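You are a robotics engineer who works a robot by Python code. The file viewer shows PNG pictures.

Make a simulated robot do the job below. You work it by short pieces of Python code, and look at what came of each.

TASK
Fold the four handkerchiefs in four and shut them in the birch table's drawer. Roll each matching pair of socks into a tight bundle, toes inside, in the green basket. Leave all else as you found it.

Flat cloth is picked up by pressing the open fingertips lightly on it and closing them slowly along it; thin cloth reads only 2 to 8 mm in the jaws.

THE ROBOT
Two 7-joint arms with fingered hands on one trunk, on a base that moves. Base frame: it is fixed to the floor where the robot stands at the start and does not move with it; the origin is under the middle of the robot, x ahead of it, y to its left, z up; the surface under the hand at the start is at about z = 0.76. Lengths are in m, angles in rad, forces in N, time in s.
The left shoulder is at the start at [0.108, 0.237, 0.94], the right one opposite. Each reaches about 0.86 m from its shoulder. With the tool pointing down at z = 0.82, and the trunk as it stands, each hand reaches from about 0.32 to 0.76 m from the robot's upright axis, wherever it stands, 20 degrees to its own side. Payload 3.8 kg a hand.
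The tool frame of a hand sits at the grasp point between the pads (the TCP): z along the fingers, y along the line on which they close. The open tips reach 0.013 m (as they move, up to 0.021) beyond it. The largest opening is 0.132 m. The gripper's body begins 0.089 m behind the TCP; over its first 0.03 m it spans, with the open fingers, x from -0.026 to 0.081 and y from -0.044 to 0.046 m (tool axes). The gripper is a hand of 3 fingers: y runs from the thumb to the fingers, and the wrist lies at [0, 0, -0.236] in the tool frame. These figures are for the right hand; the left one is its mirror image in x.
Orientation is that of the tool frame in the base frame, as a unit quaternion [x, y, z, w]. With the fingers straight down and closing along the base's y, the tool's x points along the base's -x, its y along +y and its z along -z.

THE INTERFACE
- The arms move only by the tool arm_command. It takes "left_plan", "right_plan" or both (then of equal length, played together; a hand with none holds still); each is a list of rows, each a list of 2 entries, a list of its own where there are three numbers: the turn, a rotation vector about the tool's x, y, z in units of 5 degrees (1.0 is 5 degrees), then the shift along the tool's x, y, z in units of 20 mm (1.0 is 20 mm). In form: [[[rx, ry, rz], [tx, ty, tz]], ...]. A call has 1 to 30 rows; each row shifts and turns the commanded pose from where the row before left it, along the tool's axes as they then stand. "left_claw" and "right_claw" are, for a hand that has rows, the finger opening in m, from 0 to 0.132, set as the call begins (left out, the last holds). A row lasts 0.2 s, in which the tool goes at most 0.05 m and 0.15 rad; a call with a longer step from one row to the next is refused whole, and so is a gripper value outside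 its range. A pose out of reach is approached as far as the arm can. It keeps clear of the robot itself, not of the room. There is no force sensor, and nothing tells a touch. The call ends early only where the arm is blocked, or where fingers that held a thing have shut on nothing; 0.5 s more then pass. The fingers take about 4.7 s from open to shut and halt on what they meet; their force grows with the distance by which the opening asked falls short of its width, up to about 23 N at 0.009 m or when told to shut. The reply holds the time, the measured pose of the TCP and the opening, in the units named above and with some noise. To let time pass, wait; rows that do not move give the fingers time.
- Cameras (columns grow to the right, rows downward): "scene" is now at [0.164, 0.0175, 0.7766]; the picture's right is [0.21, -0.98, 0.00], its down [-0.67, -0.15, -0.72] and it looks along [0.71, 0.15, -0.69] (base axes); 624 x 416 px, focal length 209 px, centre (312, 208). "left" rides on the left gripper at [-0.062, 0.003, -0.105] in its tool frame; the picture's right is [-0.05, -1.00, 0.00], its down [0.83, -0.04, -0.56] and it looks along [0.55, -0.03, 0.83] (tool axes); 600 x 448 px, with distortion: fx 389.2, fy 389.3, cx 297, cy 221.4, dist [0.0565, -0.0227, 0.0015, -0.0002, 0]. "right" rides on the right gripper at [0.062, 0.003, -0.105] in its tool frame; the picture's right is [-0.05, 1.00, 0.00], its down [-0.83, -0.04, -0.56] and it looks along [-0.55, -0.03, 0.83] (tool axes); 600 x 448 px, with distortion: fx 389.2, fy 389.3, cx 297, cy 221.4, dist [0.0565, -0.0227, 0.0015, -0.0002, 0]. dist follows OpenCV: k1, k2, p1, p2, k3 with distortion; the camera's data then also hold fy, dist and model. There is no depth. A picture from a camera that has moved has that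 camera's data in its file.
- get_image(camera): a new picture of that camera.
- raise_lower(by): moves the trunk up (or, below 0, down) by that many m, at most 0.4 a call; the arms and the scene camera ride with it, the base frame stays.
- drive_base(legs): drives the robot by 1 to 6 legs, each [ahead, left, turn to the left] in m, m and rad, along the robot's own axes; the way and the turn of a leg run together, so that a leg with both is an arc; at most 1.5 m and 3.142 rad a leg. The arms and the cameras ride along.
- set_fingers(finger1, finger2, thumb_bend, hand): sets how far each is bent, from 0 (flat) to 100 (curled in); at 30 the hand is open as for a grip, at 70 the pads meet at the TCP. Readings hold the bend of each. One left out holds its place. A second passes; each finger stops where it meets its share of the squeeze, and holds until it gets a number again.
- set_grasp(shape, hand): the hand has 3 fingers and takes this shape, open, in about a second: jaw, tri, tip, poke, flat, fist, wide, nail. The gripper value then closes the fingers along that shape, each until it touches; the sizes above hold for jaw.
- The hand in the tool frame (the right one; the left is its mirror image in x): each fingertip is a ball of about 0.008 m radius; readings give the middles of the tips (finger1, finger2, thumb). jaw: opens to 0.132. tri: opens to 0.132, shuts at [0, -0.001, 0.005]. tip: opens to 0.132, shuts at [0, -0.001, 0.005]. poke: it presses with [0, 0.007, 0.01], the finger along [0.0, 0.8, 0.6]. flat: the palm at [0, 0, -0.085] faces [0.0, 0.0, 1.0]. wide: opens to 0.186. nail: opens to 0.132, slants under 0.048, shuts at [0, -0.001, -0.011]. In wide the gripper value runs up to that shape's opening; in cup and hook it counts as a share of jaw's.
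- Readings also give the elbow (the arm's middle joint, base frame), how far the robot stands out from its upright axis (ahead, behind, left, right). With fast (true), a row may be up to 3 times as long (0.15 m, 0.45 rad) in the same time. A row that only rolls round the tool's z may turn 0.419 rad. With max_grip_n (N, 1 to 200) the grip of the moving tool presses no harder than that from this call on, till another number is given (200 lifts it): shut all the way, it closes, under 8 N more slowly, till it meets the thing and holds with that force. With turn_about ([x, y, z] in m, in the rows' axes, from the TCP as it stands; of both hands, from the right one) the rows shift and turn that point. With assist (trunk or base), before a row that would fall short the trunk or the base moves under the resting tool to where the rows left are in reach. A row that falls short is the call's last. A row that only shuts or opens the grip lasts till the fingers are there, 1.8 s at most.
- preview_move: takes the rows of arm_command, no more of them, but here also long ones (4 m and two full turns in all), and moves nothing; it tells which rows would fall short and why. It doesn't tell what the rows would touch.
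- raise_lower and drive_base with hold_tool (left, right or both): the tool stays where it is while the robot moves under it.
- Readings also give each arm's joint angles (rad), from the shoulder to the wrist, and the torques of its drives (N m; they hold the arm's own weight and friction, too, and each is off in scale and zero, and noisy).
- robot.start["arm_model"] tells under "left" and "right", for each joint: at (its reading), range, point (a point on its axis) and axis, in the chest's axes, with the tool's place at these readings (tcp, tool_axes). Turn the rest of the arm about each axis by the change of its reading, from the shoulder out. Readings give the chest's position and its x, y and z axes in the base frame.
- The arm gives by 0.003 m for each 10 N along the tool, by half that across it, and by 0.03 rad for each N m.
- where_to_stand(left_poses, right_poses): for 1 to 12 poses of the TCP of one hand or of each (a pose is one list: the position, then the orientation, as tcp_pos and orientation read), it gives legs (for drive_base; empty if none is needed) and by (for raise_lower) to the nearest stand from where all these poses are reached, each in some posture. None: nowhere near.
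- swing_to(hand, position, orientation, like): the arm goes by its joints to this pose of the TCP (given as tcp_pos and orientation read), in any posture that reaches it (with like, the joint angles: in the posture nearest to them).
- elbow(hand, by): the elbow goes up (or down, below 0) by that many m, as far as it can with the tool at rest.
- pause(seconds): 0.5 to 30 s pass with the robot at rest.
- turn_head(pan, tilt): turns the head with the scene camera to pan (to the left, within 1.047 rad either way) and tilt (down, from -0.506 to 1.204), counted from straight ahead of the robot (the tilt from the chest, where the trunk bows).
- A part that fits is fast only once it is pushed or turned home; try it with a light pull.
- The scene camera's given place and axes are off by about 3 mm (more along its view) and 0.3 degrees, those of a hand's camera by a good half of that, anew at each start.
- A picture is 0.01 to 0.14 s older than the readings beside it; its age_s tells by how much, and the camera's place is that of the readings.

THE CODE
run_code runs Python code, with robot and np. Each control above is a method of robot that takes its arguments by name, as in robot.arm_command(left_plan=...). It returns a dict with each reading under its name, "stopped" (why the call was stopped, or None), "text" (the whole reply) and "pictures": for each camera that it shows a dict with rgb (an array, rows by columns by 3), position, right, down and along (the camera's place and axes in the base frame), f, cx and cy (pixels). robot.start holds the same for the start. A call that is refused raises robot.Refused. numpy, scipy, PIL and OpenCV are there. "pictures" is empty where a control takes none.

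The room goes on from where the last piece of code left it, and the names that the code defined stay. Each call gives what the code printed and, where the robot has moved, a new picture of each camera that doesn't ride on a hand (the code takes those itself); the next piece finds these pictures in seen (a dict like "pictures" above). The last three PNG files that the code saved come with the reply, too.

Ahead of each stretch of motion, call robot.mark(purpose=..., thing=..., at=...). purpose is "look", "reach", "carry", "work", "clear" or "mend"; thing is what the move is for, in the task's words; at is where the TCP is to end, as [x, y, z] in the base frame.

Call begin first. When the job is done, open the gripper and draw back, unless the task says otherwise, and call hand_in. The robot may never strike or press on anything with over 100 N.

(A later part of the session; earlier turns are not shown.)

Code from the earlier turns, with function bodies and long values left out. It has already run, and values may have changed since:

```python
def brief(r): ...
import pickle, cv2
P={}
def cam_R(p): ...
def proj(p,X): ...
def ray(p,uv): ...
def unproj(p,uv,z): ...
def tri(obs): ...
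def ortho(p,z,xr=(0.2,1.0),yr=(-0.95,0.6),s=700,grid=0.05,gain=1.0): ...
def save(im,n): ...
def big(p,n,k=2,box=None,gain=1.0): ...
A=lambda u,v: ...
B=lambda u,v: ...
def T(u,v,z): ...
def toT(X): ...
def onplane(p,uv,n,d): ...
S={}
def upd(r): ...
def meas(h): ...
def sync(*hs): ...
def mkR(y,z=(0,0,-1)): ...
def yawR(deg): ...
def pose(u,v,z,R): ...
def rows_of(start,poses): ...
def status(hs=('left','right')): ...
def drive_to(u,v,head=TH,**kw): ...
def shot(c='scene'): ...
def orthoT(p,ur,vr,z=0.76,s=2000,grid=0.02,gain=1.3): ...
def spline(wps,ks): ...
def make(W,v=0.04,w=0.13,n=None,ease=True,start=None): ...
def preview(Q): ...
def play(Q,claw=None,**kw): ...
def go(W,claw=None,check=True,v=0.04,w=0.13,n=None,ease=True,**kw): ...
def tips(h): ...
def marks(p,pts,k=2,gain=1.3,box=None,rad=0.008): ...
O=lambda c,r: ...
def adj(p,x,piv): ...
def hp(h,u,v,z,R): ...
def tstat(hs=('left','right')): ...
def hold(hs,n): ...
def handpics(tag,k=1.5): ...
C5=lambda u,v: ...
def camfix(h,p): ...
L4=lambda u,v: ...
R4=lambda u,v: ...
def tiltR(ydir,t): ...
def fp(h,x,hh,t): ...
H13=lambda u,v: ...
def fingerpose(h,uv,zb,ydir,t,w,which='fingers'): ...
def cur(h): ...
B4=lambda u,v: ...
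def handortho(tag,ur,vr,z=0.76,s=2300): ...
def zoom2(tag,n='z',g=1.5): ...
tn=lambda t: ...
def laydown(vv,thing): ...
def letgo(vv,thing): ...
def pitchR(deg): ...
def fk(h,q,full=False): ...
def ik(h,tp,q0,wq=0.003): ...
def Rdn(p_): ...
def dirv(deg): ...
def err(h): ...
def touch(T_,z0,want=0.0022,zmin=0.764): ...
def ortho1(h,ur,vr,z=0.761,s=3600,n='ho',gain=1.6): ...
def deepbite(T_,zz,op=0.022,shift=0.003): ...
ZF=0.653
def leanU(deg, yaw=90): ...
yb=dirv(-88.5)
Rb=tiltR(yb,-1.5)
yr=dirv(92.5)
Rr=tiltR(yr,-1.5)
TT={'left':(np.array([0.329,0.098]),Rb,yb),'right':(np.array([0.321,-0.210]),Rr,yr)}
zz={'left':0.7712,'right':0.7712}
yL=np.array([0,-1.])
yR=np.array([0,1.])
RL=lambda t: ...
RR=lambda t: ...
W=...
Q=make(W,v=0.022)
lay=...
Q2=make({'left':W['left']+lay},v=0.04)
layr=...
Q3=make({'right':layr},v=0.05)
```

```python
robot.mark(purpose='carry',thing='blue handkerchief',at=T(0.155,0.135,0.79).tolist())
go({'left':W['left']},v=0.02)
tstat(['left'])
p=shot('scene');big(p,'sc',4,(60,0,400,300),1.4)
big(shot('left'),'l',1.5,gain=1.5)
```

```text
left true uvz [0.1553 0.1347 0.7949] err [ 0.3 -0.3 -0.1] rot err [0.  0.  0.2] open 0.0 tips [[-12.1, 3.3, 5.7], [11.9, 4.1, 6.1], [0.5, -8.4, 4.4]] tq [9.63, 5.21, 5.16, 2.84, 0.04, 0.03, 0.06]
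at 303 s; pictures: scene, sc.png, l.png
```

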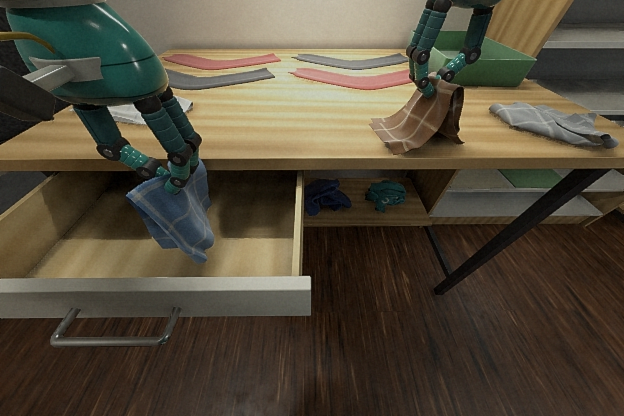

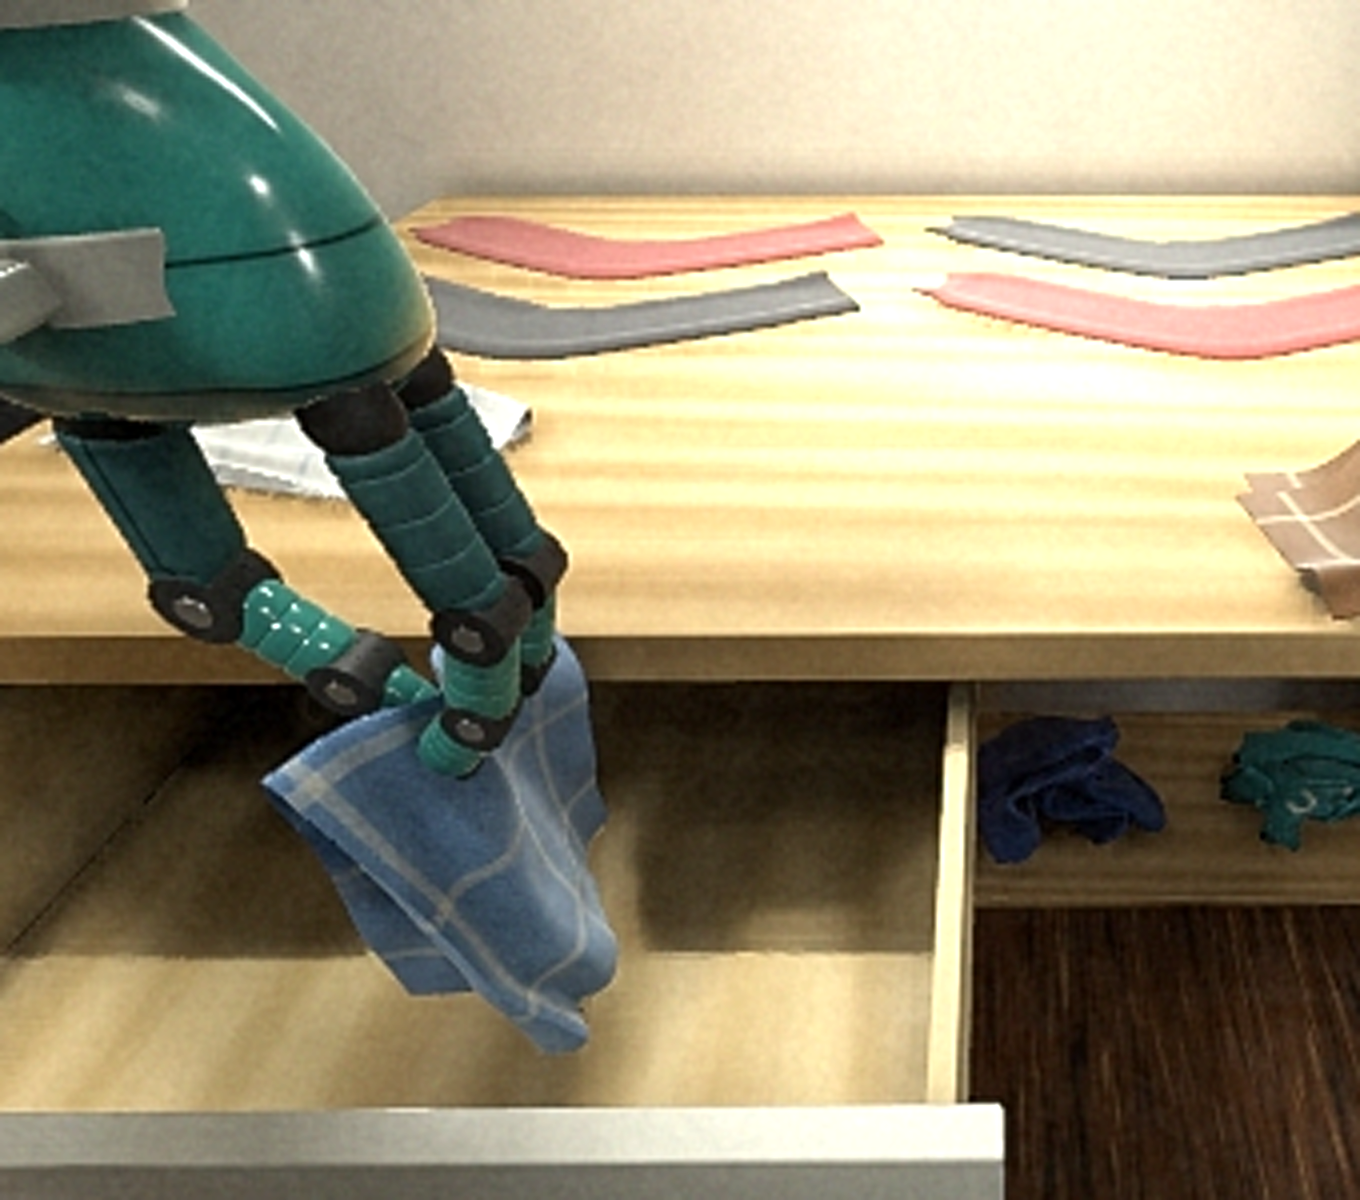

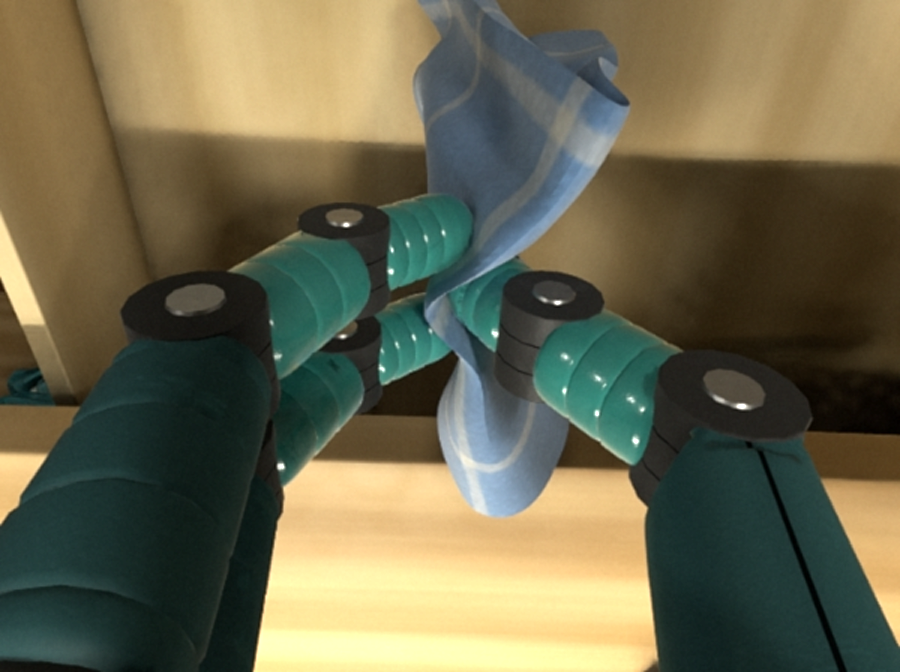

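```python
def ray_v(p,px,v):
    d=np.array(p['along'])+np.array(p['right'])*(px[0]-p['cx'])/p['f']+np.array(p['down'])*(px[1]-p['cy'])/p['f']
    o=toT(p['position']);d=toT(d);return o+d*(v-o[1])/d[1]
for px in[(200,262),(163,248),(211,205),(126,195)]: print([ray_v(p,px,v).round(3).tolist() for v in(0.12,0.135,0.15,0.17)])
robot.mark(purpose='carry',thing='blue handkerchief',at=T(0.165,0.30,ZF+0.014).tolist())
lay=[hp('left',0.158,0.138,ZF+0.10,RL(0)),hp('left',0.162,0.165,ZF+0.072,RL(-2)),hp('left',0.165,0.215,ZF+0.052,RL(-8)),hp('left',0.165,0.26,ZF+0.034,RL(-16)),hp('left',0.165,0.295,ZF+0.014,RL(-24))]
go({'left':lay},v=0.016)
tstat(['left'])
p=shot('scene');big(p,'sc',4,(0,80,320,320),1.6)
big(shot('left'),'l',1.5,gain=1.5)
```

```text
[[0.094, 0.12, 0.696], [0.108, 0.135, 0.67], [0.121, 0.15, 0.645], [0.138, 0.17, 0.61]]
[[0.073, 0.12, 0.77], [0.084, 0.135, 0.751], [0.094, 0.15, 0.733], [0.109, 0.17, 0.708]]
[[0.173, 0.12, 0.724], [0.194, 0.135, 0.701], [0.215, 0.15, 0.677], [0.243, 0.17, 0.647]]
[[0.083, 0.12, 0.835], [0.095, 0.135, 0.823], [0.107, 0.15, 0.811], [0.123, 0.17, 0.795]]
left true uvz [0.1655 0.2947 0.6675] err [ 0.5 -0.3  0.5] rot err [0.2 0.1 0.1] open 0.0 tips [[-12.1, 3.3, 5.7], [11.9, 4.1, 6.1], [0.5, -8.4, 4.4]] tq [5.6, 10.51, 4.96, 2.37, 0.24, 0.14, 0.1]
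at 307 s; pictures: scene, sc.png, l.png
```

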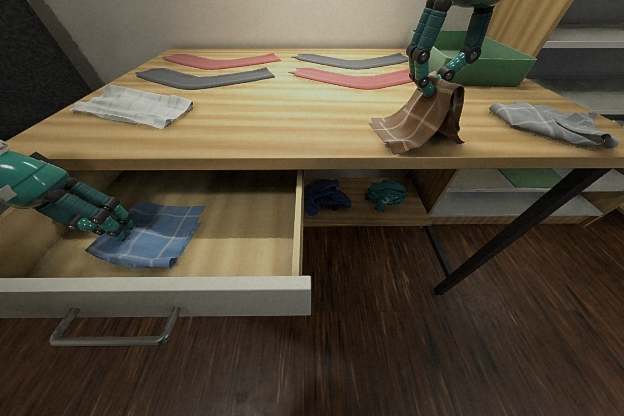

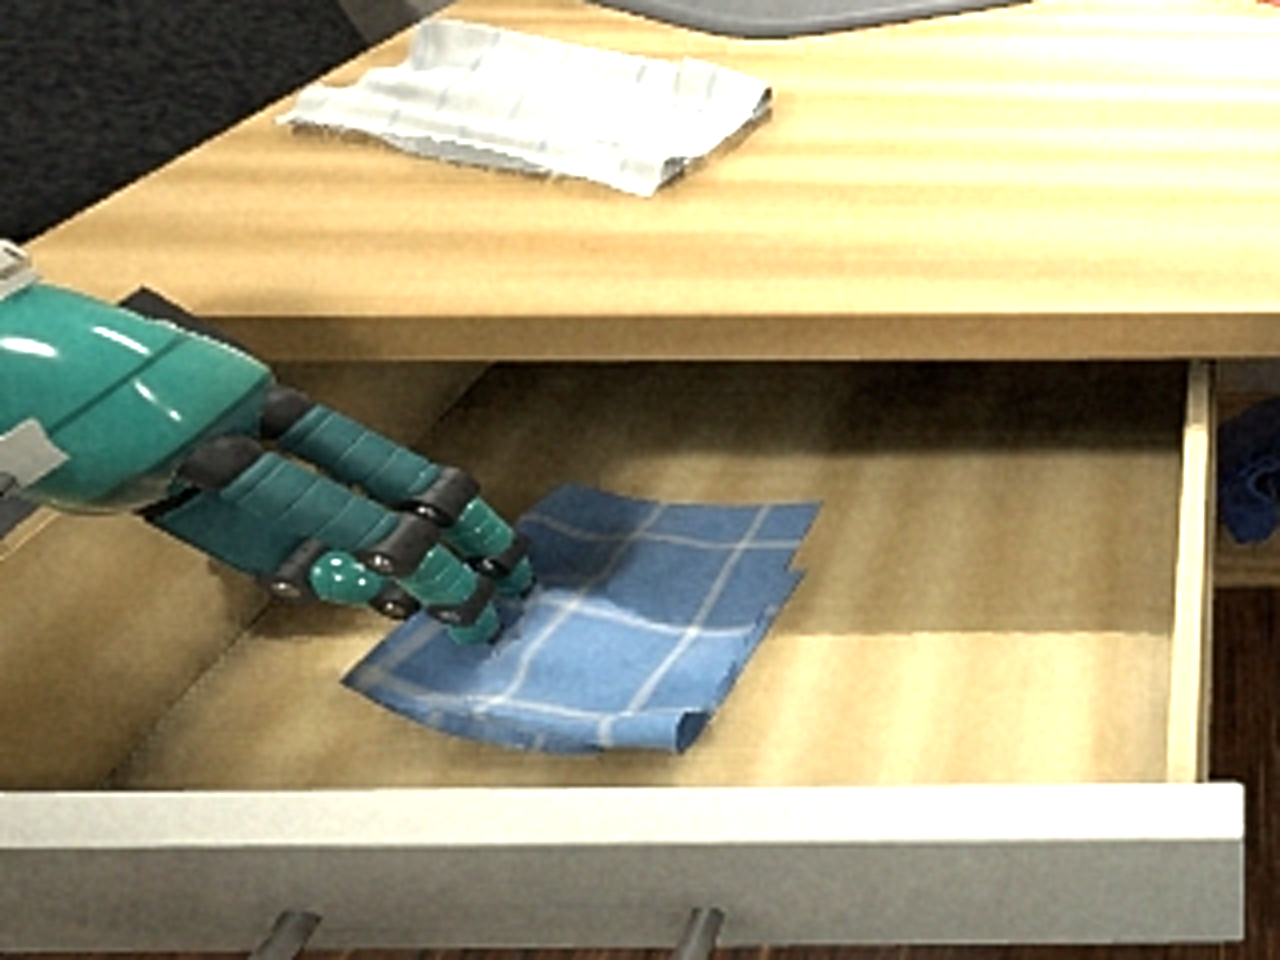

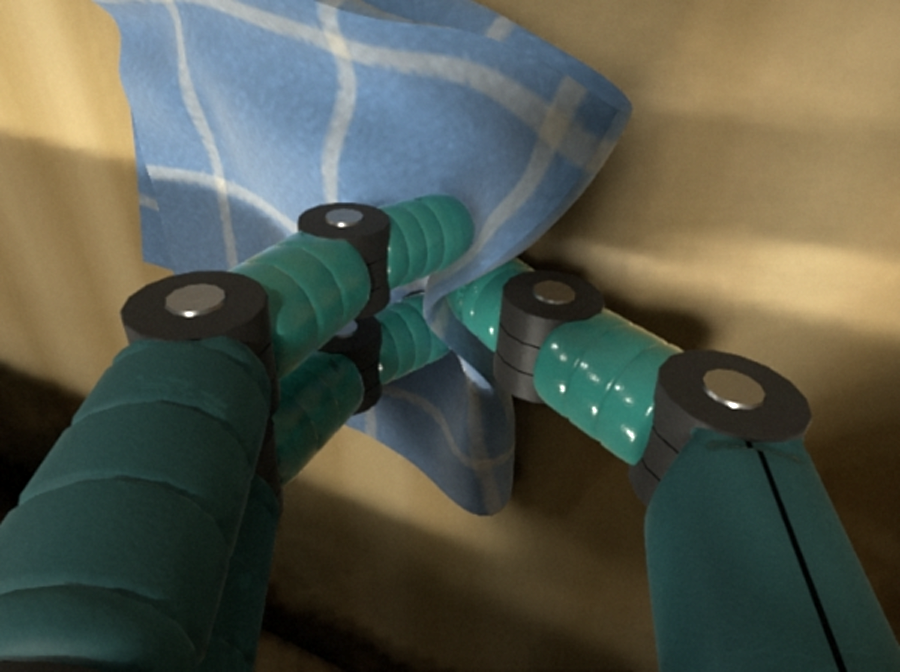

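```python
robot.mark(purpose='clear',thing='blue handkerchief',at=T(0.165,0.33,0.80).tolist())
play(make({'left':[hp('left',0.165,0.303,ZF+0.012,RL(-13))]},n=3,ease=False),claw={'left':0.015})
play(make({'left':[hp('left',0.165,0.318,ZF+0.009,RL(-3)),hp('left',0.165,0.341,ZF+0.008,RL(5))]},v=0.012,w=0.07))
tstat(['left'])
play(make({'left':[hp('left',0.165,0.341,ZF+0.03,RL(5)),hp('left',0.16,0.325,ZF+0.10,RL(2)),hp('left',0.17,0.32,0.81,RL(0))]},v=0.03),claw={'left':0.02})
p=shot('scene');big(p,'sc',4,(0,80,320,320),1.6)
ortho1('left',(0.05,0.28),(0.12,0.44),z=0.645,s=3000,gain=2.2)
```

```text
left true uvz [0.1655 0.3406 0.6609] err [ 0.5 -0.4 -0.1] rot err [-0.1  0.3 -0.3] open 0.0144 tips [[-12.4, 15.6, 5.1], [11.8, 15.3, 4.6], [-0.3, -16.7, 4.0]] tq [6.92, 8.78, 4.8, 2.06, 0.08, -0.04, -0.02]
at 312 s; pictures: scene, sc.png, ho.png
```

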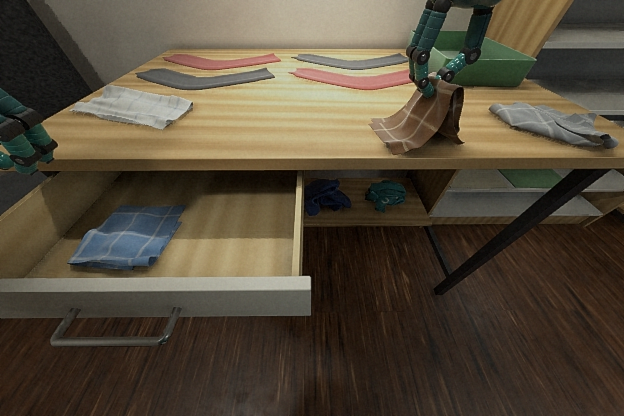

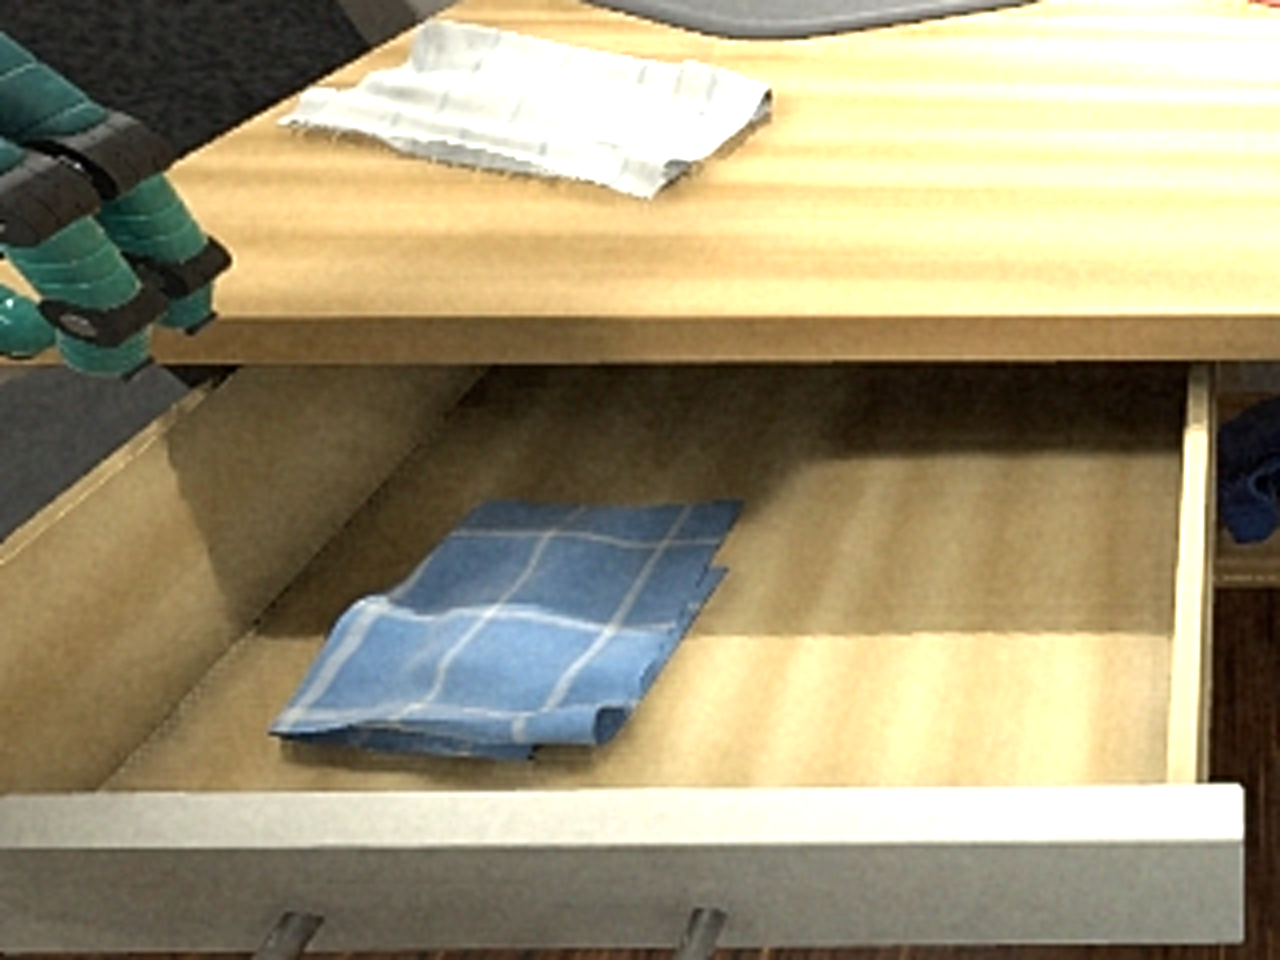

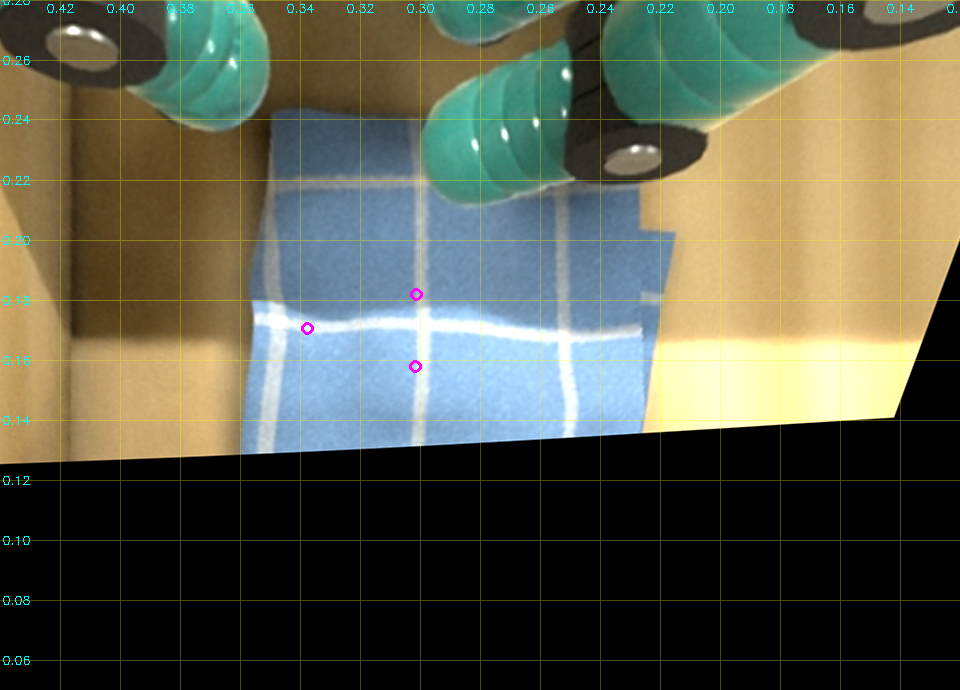

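```python
p=shot('scene')
save(orthoT(p,(0.26,0.58),(0.16,0.54),z=0.762,s=2500,gain=1.0),'o')
print({k:v for k,v in S.items() if 'out' in k or 'chest' in k or 'elbow' in k})
Rw=yawR(-109)
for uv in[(0.425,0.35),(0.41,0.355)]:
    Q=make({'left':[hp('left',0.25,0.34,0.85,RL(0)),hp('left',*uv,0.84,Rw),hp('left',*uv,0.771,Rw),hp('left',*uv,0.90,Rw)]},v=0.05);print(preview(Q))
```

```text
{'left_elbow': [0.0449, 0.5129, 1.133], 'right_elbow': [0.043, -0.4581, 1.073], 'stands out': [0.59, 0.28, 0.62, 0.48], 'chest position': [-0.1937, 0.0024, 1.1225], 'chest axes': [[0.9215, -0.1555, -0.356], [0.1664, 0.9861, 0.0], [0.3511, -0.0593, 0.9345]], "left joints allow a turn about the tool's z of": [2.269, -3.665], "right joints allow a turn about the tool's z of": [3.665, -2.269]}
every row is in reach
left fingertips at the last pose, as now bent (base frame): [[0.455, 0.263, 0.893], [0.476, 0.251, 0.892], [0.483, 0.289, 0.894]]
every row is in reach
left fingertips at the last pose, as now bent (base frame): [[0.441, 0.27, 0.893], [0.462, 0.259, 0.892], [0.469, 0.297, 0.894]]
at 312 s; pictures: scene, o.png
```

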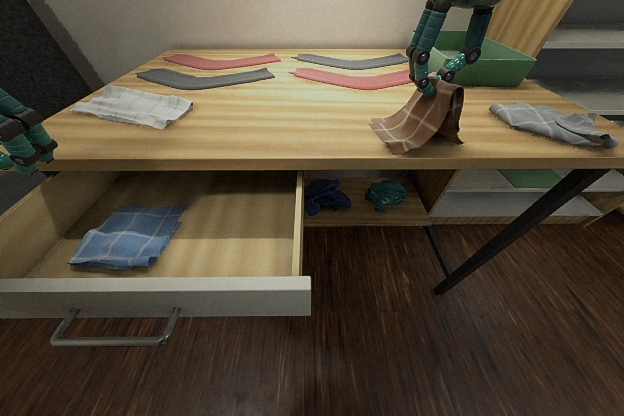

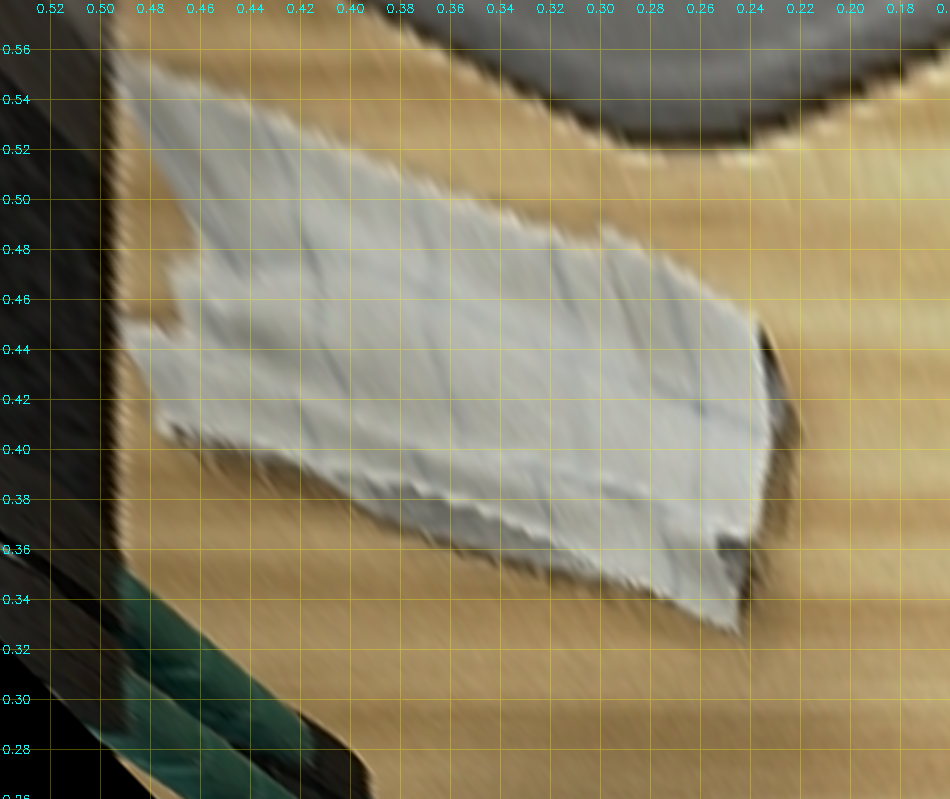

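```python
Rw=yawR(-108)
robot.mark(purpose='carry',thing='brown handkerchief',at=T(0.152,0.213,0.80).tolist())
W={'left':[hp('left',0.22,0.335,0.85,RL(0)),hp('left',0.31,0.35,0.865,yawR(-100)),hp('left',0.38,0.358,0.865,Rw),hp('left',0.40,0.358,0.86,Rw),hp('left',0.405,0.358,0.85,Rw)],
   'right':[hp('right',0.318,-0.205,0.895,Rr),hp('right',0.30,-0.08,0.91,RR(0)),hp('right',0.24,0.09,0.91,RR(0)),hp('right',0.16,0.205,0.885,RR(0)),hp('right',0.152,0.222,0.80,RR(0))]}
layr=[hp('right',0.156,0.222,ZF+0.10,RR(0)),hp('right',0.16,0.20,ZF+0.072,RR(-2)),hp('right',0.165,0.16,ZF+0.052,RR(-8)),hp('right',0.165,0.12,ZF+0.034,RR(-16)),hp('right',0.165,0.092,ZF+0.014,RR(-24))]
Q=make(W,v=0.026);print(len(Q['left']))
W2={'left':W['left']+[W['left'][-1]]*5,'right':W['right']+layr}
Q2=make(W2,v=0.045);print(len(Q2['left']));t=preview(Q2);print(t)
if 'every row is in reach' in t:
    go(W,v=0.026)
    tstat()
    p=shot('scene');big(p,'sc',4,(0,0,340,300),1.4)
    big(shot('right'),'l',1.5,gain=1.5)
```

```text
26
21
every row is in reach
left fingertips at the last pose, as now bent (base frame): [[0.437, 0.273, 0.843], [0.458, 0.262, 0.842], [0.464, 0.301, 0.844]]
right fingertips at the last pose, as now bent (base frame): [[0.163, 0.058, 0.661], [0.186, 0.054, 0.662], [0.173, 0.045, 0.658]]
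left true uvz [0.4053 0.358  0.8515] err [0.3 0.  1.5] rot err [0.1 0.1 0.1] open 0.0196 tips [[-12.2, 17.9, 5.4], [11.8, 18.1, 6.4], [0.4, -18.2, 4.1]] tq [14.3, 7.13, 5.01, 1.67, 0.07, -0.03, 0.07]
right true uvz [0.1511 0.2213 0.797 ] err [-0.9 -0.7 -3. ] rot err [-0.  -0.1 -0.2] open 0.0 tips [[12.7, 2.4, 6.0], [-12.0, 2.9, 4.6], [0.3, -9.2, 3.4]] tq [13.16, 1.56, 5.34, 1.77, -0.11, 0.01, 0.01]
at 318 s; pictures: scene, sc.png, l.png
```

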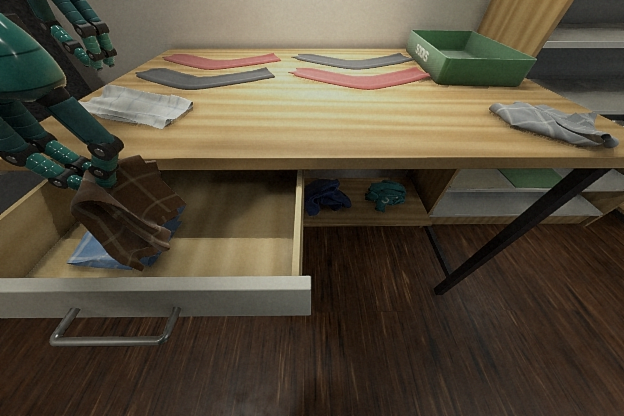

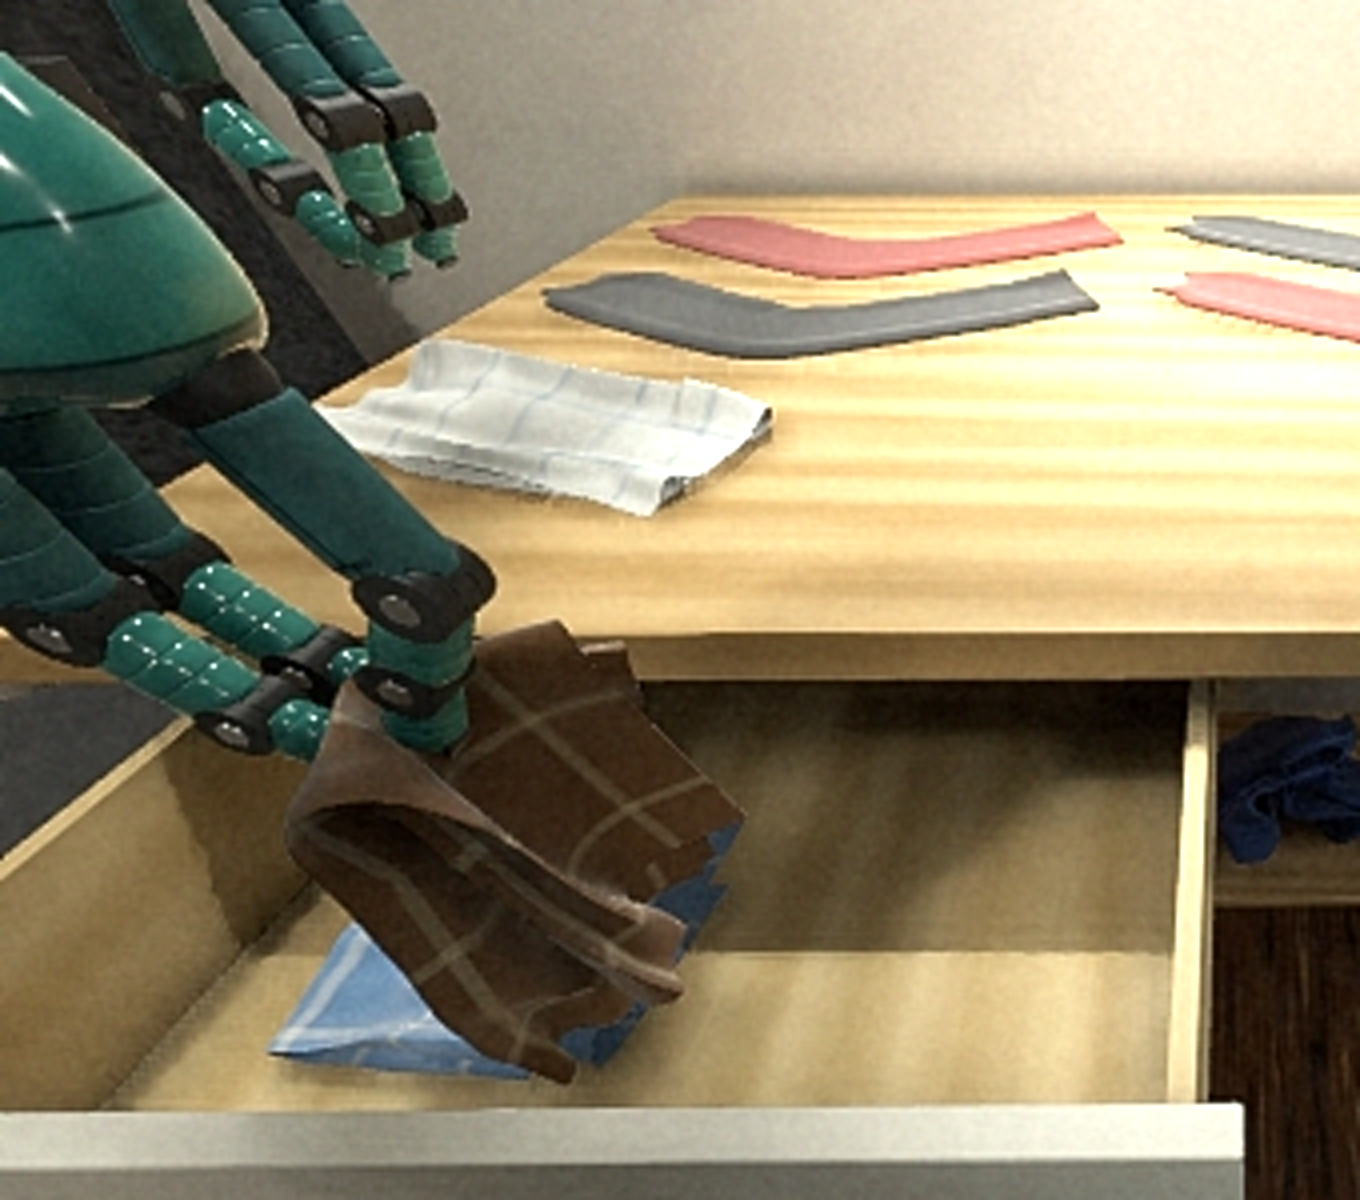

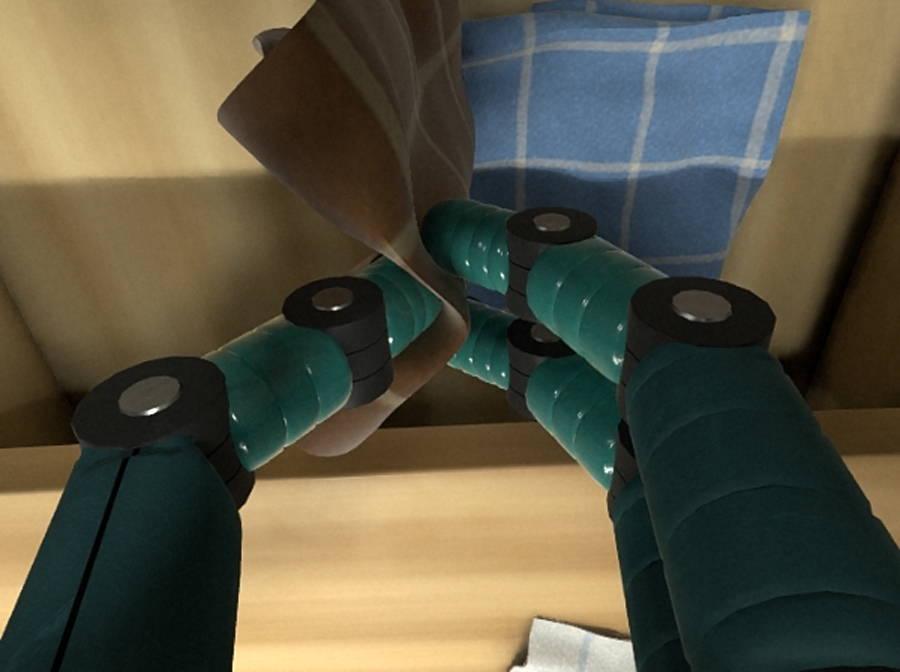

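```python
pr=camfix('right',shot('right'))
for a,b in[((171,232),(180,28)),((170,247),(180,28))]:
    try: print(tri(p,a,pr,b))
    except Exception as e: print(e)
for px in[(170,247),(171,232),(186,204),(142,270),(157,162),(72,208)]: print(px,[ray_v(p,px,v).round(3).tolist() for v in(0.18,0.195,0.21,0.225)])
save(orthoT(pr,(0.05,0.28),(0.08,0.42),z=0.645,s=3000,gain=2.2),'ho')
ortho1('left',(0.30,0.56),(0.18,0.52),z=0.763,s=3000,gain=1.0,n='o')
```

```text
tri() takes 1 positional argument but 4 were given
tri() takes 1 positional argument but 4 were given
(170, 247) [[0.125, 0.18, 0.684], [0.137, 0.195, 0.664], [0.148, 0.21, 0.645], [0.16, 0.225, 0.625]]
(171, 232) [[0.143, 0.18, 0.696], [0.156, 0.195, 0.678], [0.169, 0.21, 0.659], [0.182, 0.225, 0.641]]
(186, 204) [[0.2, 0.18, 0.696], [0.217, 0.195, 0.678], [0.233, 0.21, 0.659], [0.25, 0.225, 0.641]]
(142, 270) [[0.077, 0.18, 0.71], [0.085, 0.195, 0.692], [0.093, 0.21, 0.675], [0.101, 0.225, 0.657]]
(157, 162) [[0.198, 0.18, 0.782], [0.215, 0.195, 0.77], [0.232, 0.21, 0.758], [0.249, 0.225, 0.745]]
(72, 208) [[0.085, 0.18, 0.817], [0.093, 0.195, 0.807], [0.102, 0.21, 0.797], [0.111, 0.225, 0.787]]
at 318 s; pictures: ho.png, o.png
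```

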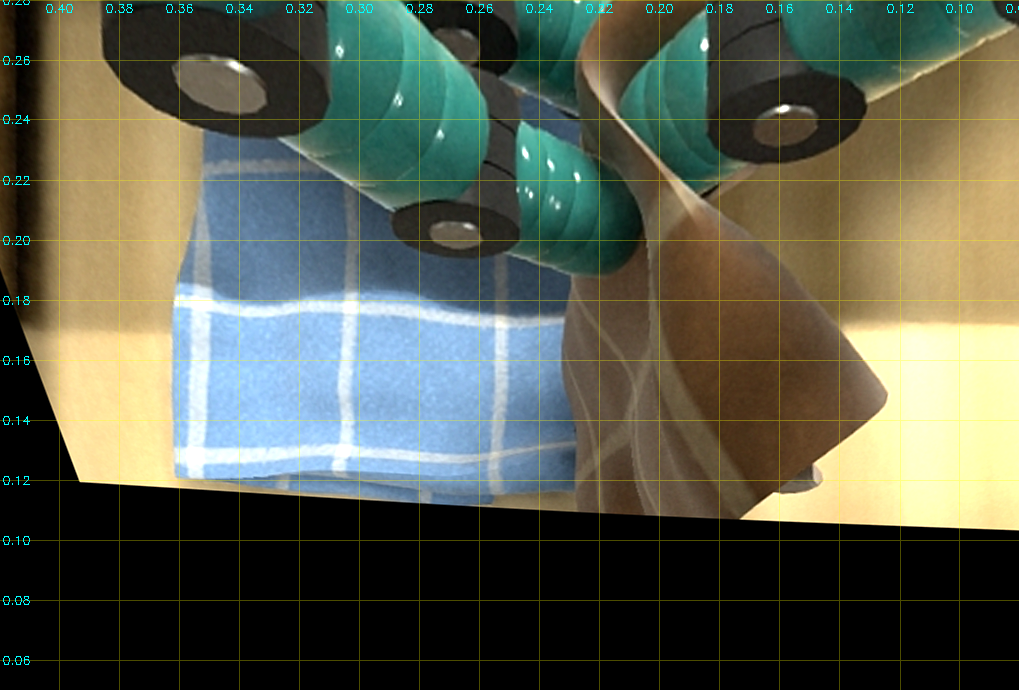

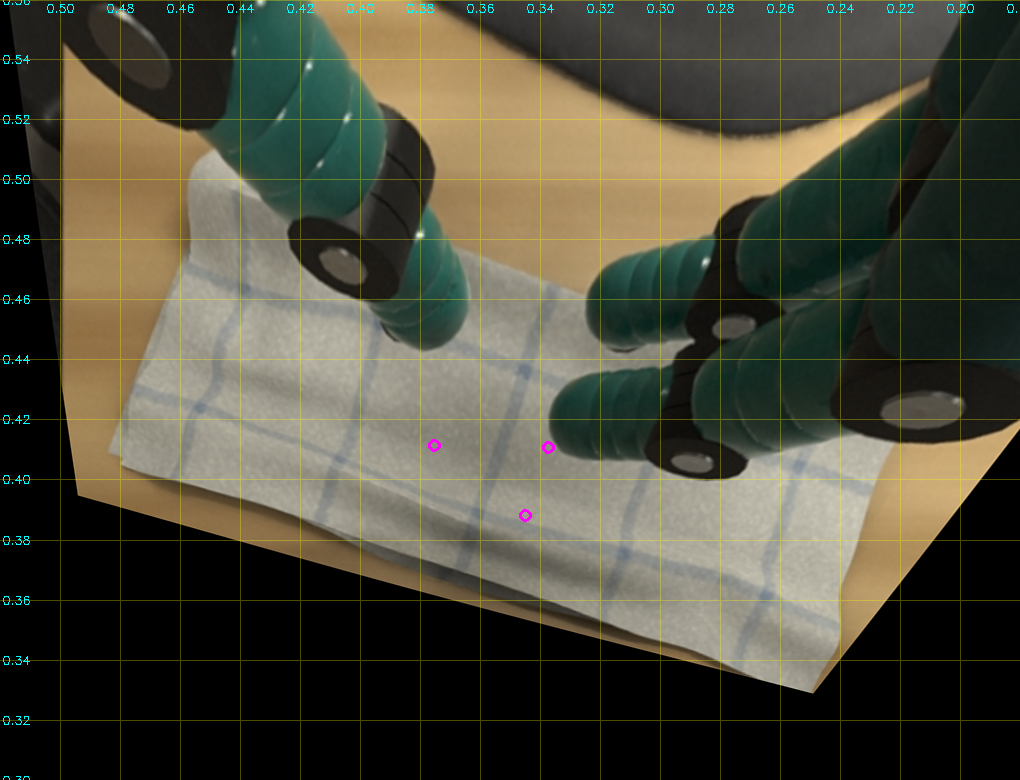

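```python
robot.mark(purpose='carry',thing='brown handkerchief',at=T(0.165,0.08,ZF+0.014).tolist())
layr=[hp('right',0.156,0.262,ZF+0.115,RR(0)),hp('right',0.16,0.262,ZF+0.082,RR(0)),hp('right',0.163,0.225,ZF+0.066,RR(-1)),hp('right',0.165,0.17,ZF+0.055,RR(-7)),hp('right',0.165,0.122,ZF+0.036,RR(-16)),hp('right',0.165,0.092,ZF+0.016,RR(-24))]
go({'right':layr},v=0.017)
tstat(['right'])
p=shot('scene');big(p,'sc',4,(40,80,360,320),1.6)
big(shot('right'),'l',1.5,gain=1.8)
```

```text
right true uvz [0.1635 0.0908 0.6666] err [-1.5 -1.2 -2.4] rot err [0.1 0.4 0. ] open 0.0 tips [[12.7, 2.4, 6.0], [-12.0, 2.9, 4.6], [0.3, -9.2, 3.4]] tq [13.13, 2.04, 5.84, 1.38, 0.01, 0.33, 0.04]
at 323 s; pictures: scene, sc.png, l.png
```

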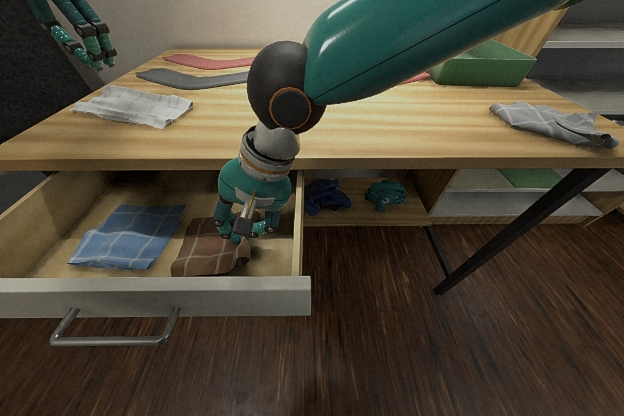

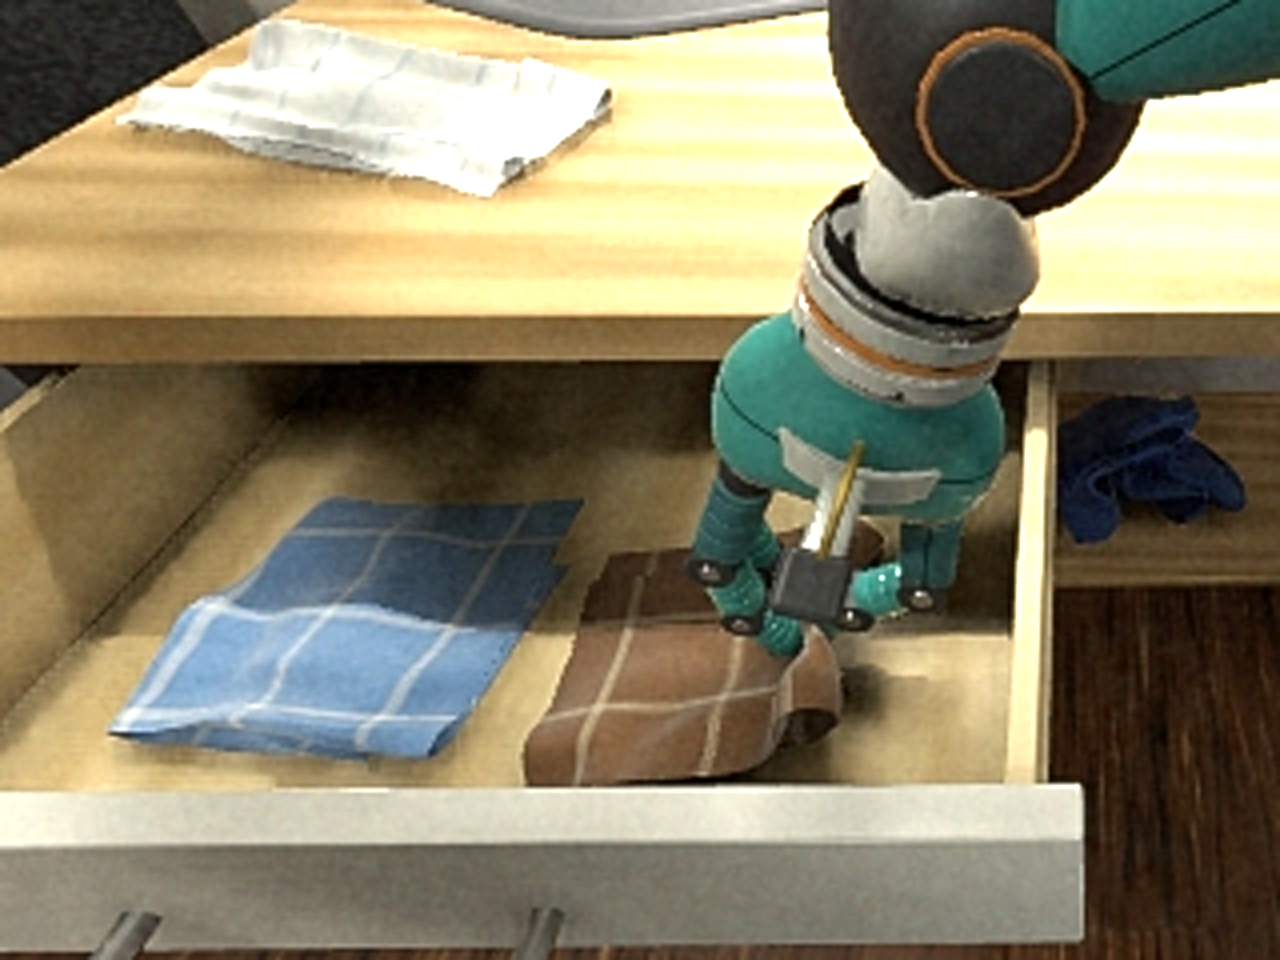

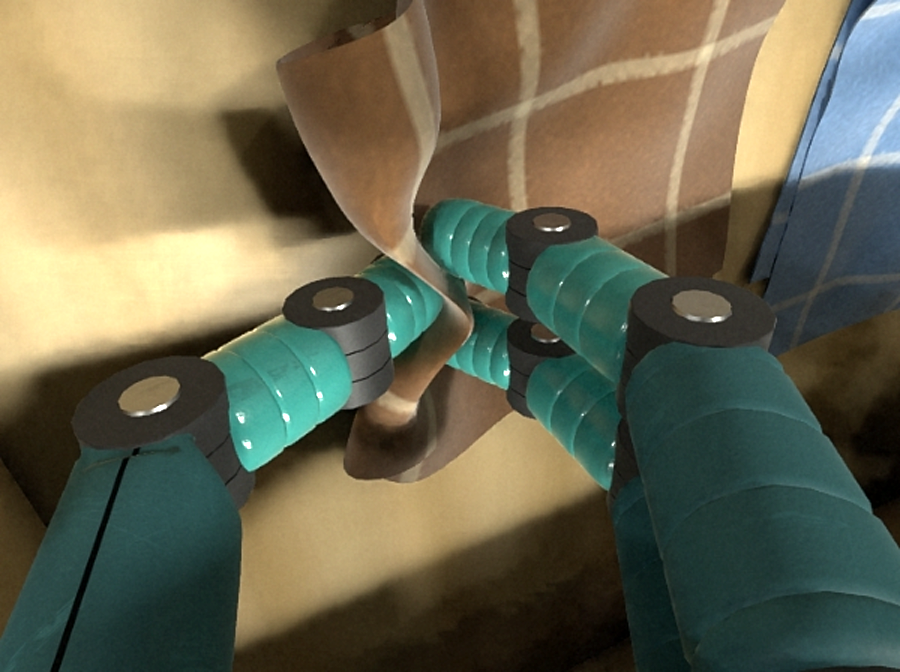

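```python
robot.mark(purpose='clear',thing='brown handkerchief',at=T(0.165,0.06,0.81).tolist())
play(make({'right':[hp('right',0.165,0.085,ZF+0.014,RR(-13))]},n=3,ease=False),claw={'right':0.015})
play(make({'right':[hp('right',0.165,0.072,ZF+0.011,RR(-2)),hp('right',0.165,0.051,ZF+0.010,RR(10))]},v=0.012,w=0.07))
tstat(['right'])
play(make({'right':[hp('right',0.165,0.053,ZF+0.035,RR(10)),hp('right',0.16,0.065,ZF+0.10,RR(4)),hp('right',0.165,0.06,0.82,RR(0))]},v=0.03),claw={'right':0.02})
p=shot('scene');big(p,'sc',4,(40,80,360,320),1.6)
ortho1('right',(0.05,0.28),(-0.04,0.30),z=0.645,s=3000,gain=2.2)
```

```text
right true uvz [0.163  0.0507 0.6613] err [-2.  -0.3 -1.7] rot err [ 0.   0.3 -0.2] open 0.0168 tips [[11.5, 15.6, 5.0], [-11.9, 16.1, 5.2], [0.6, -17.2, 4.0]] tq [13.72, 3.11, 5.63, 0.69, -0.12, -0.01, 0.05]
at 328 s; pictures: scene, sc.png, ho.png
```

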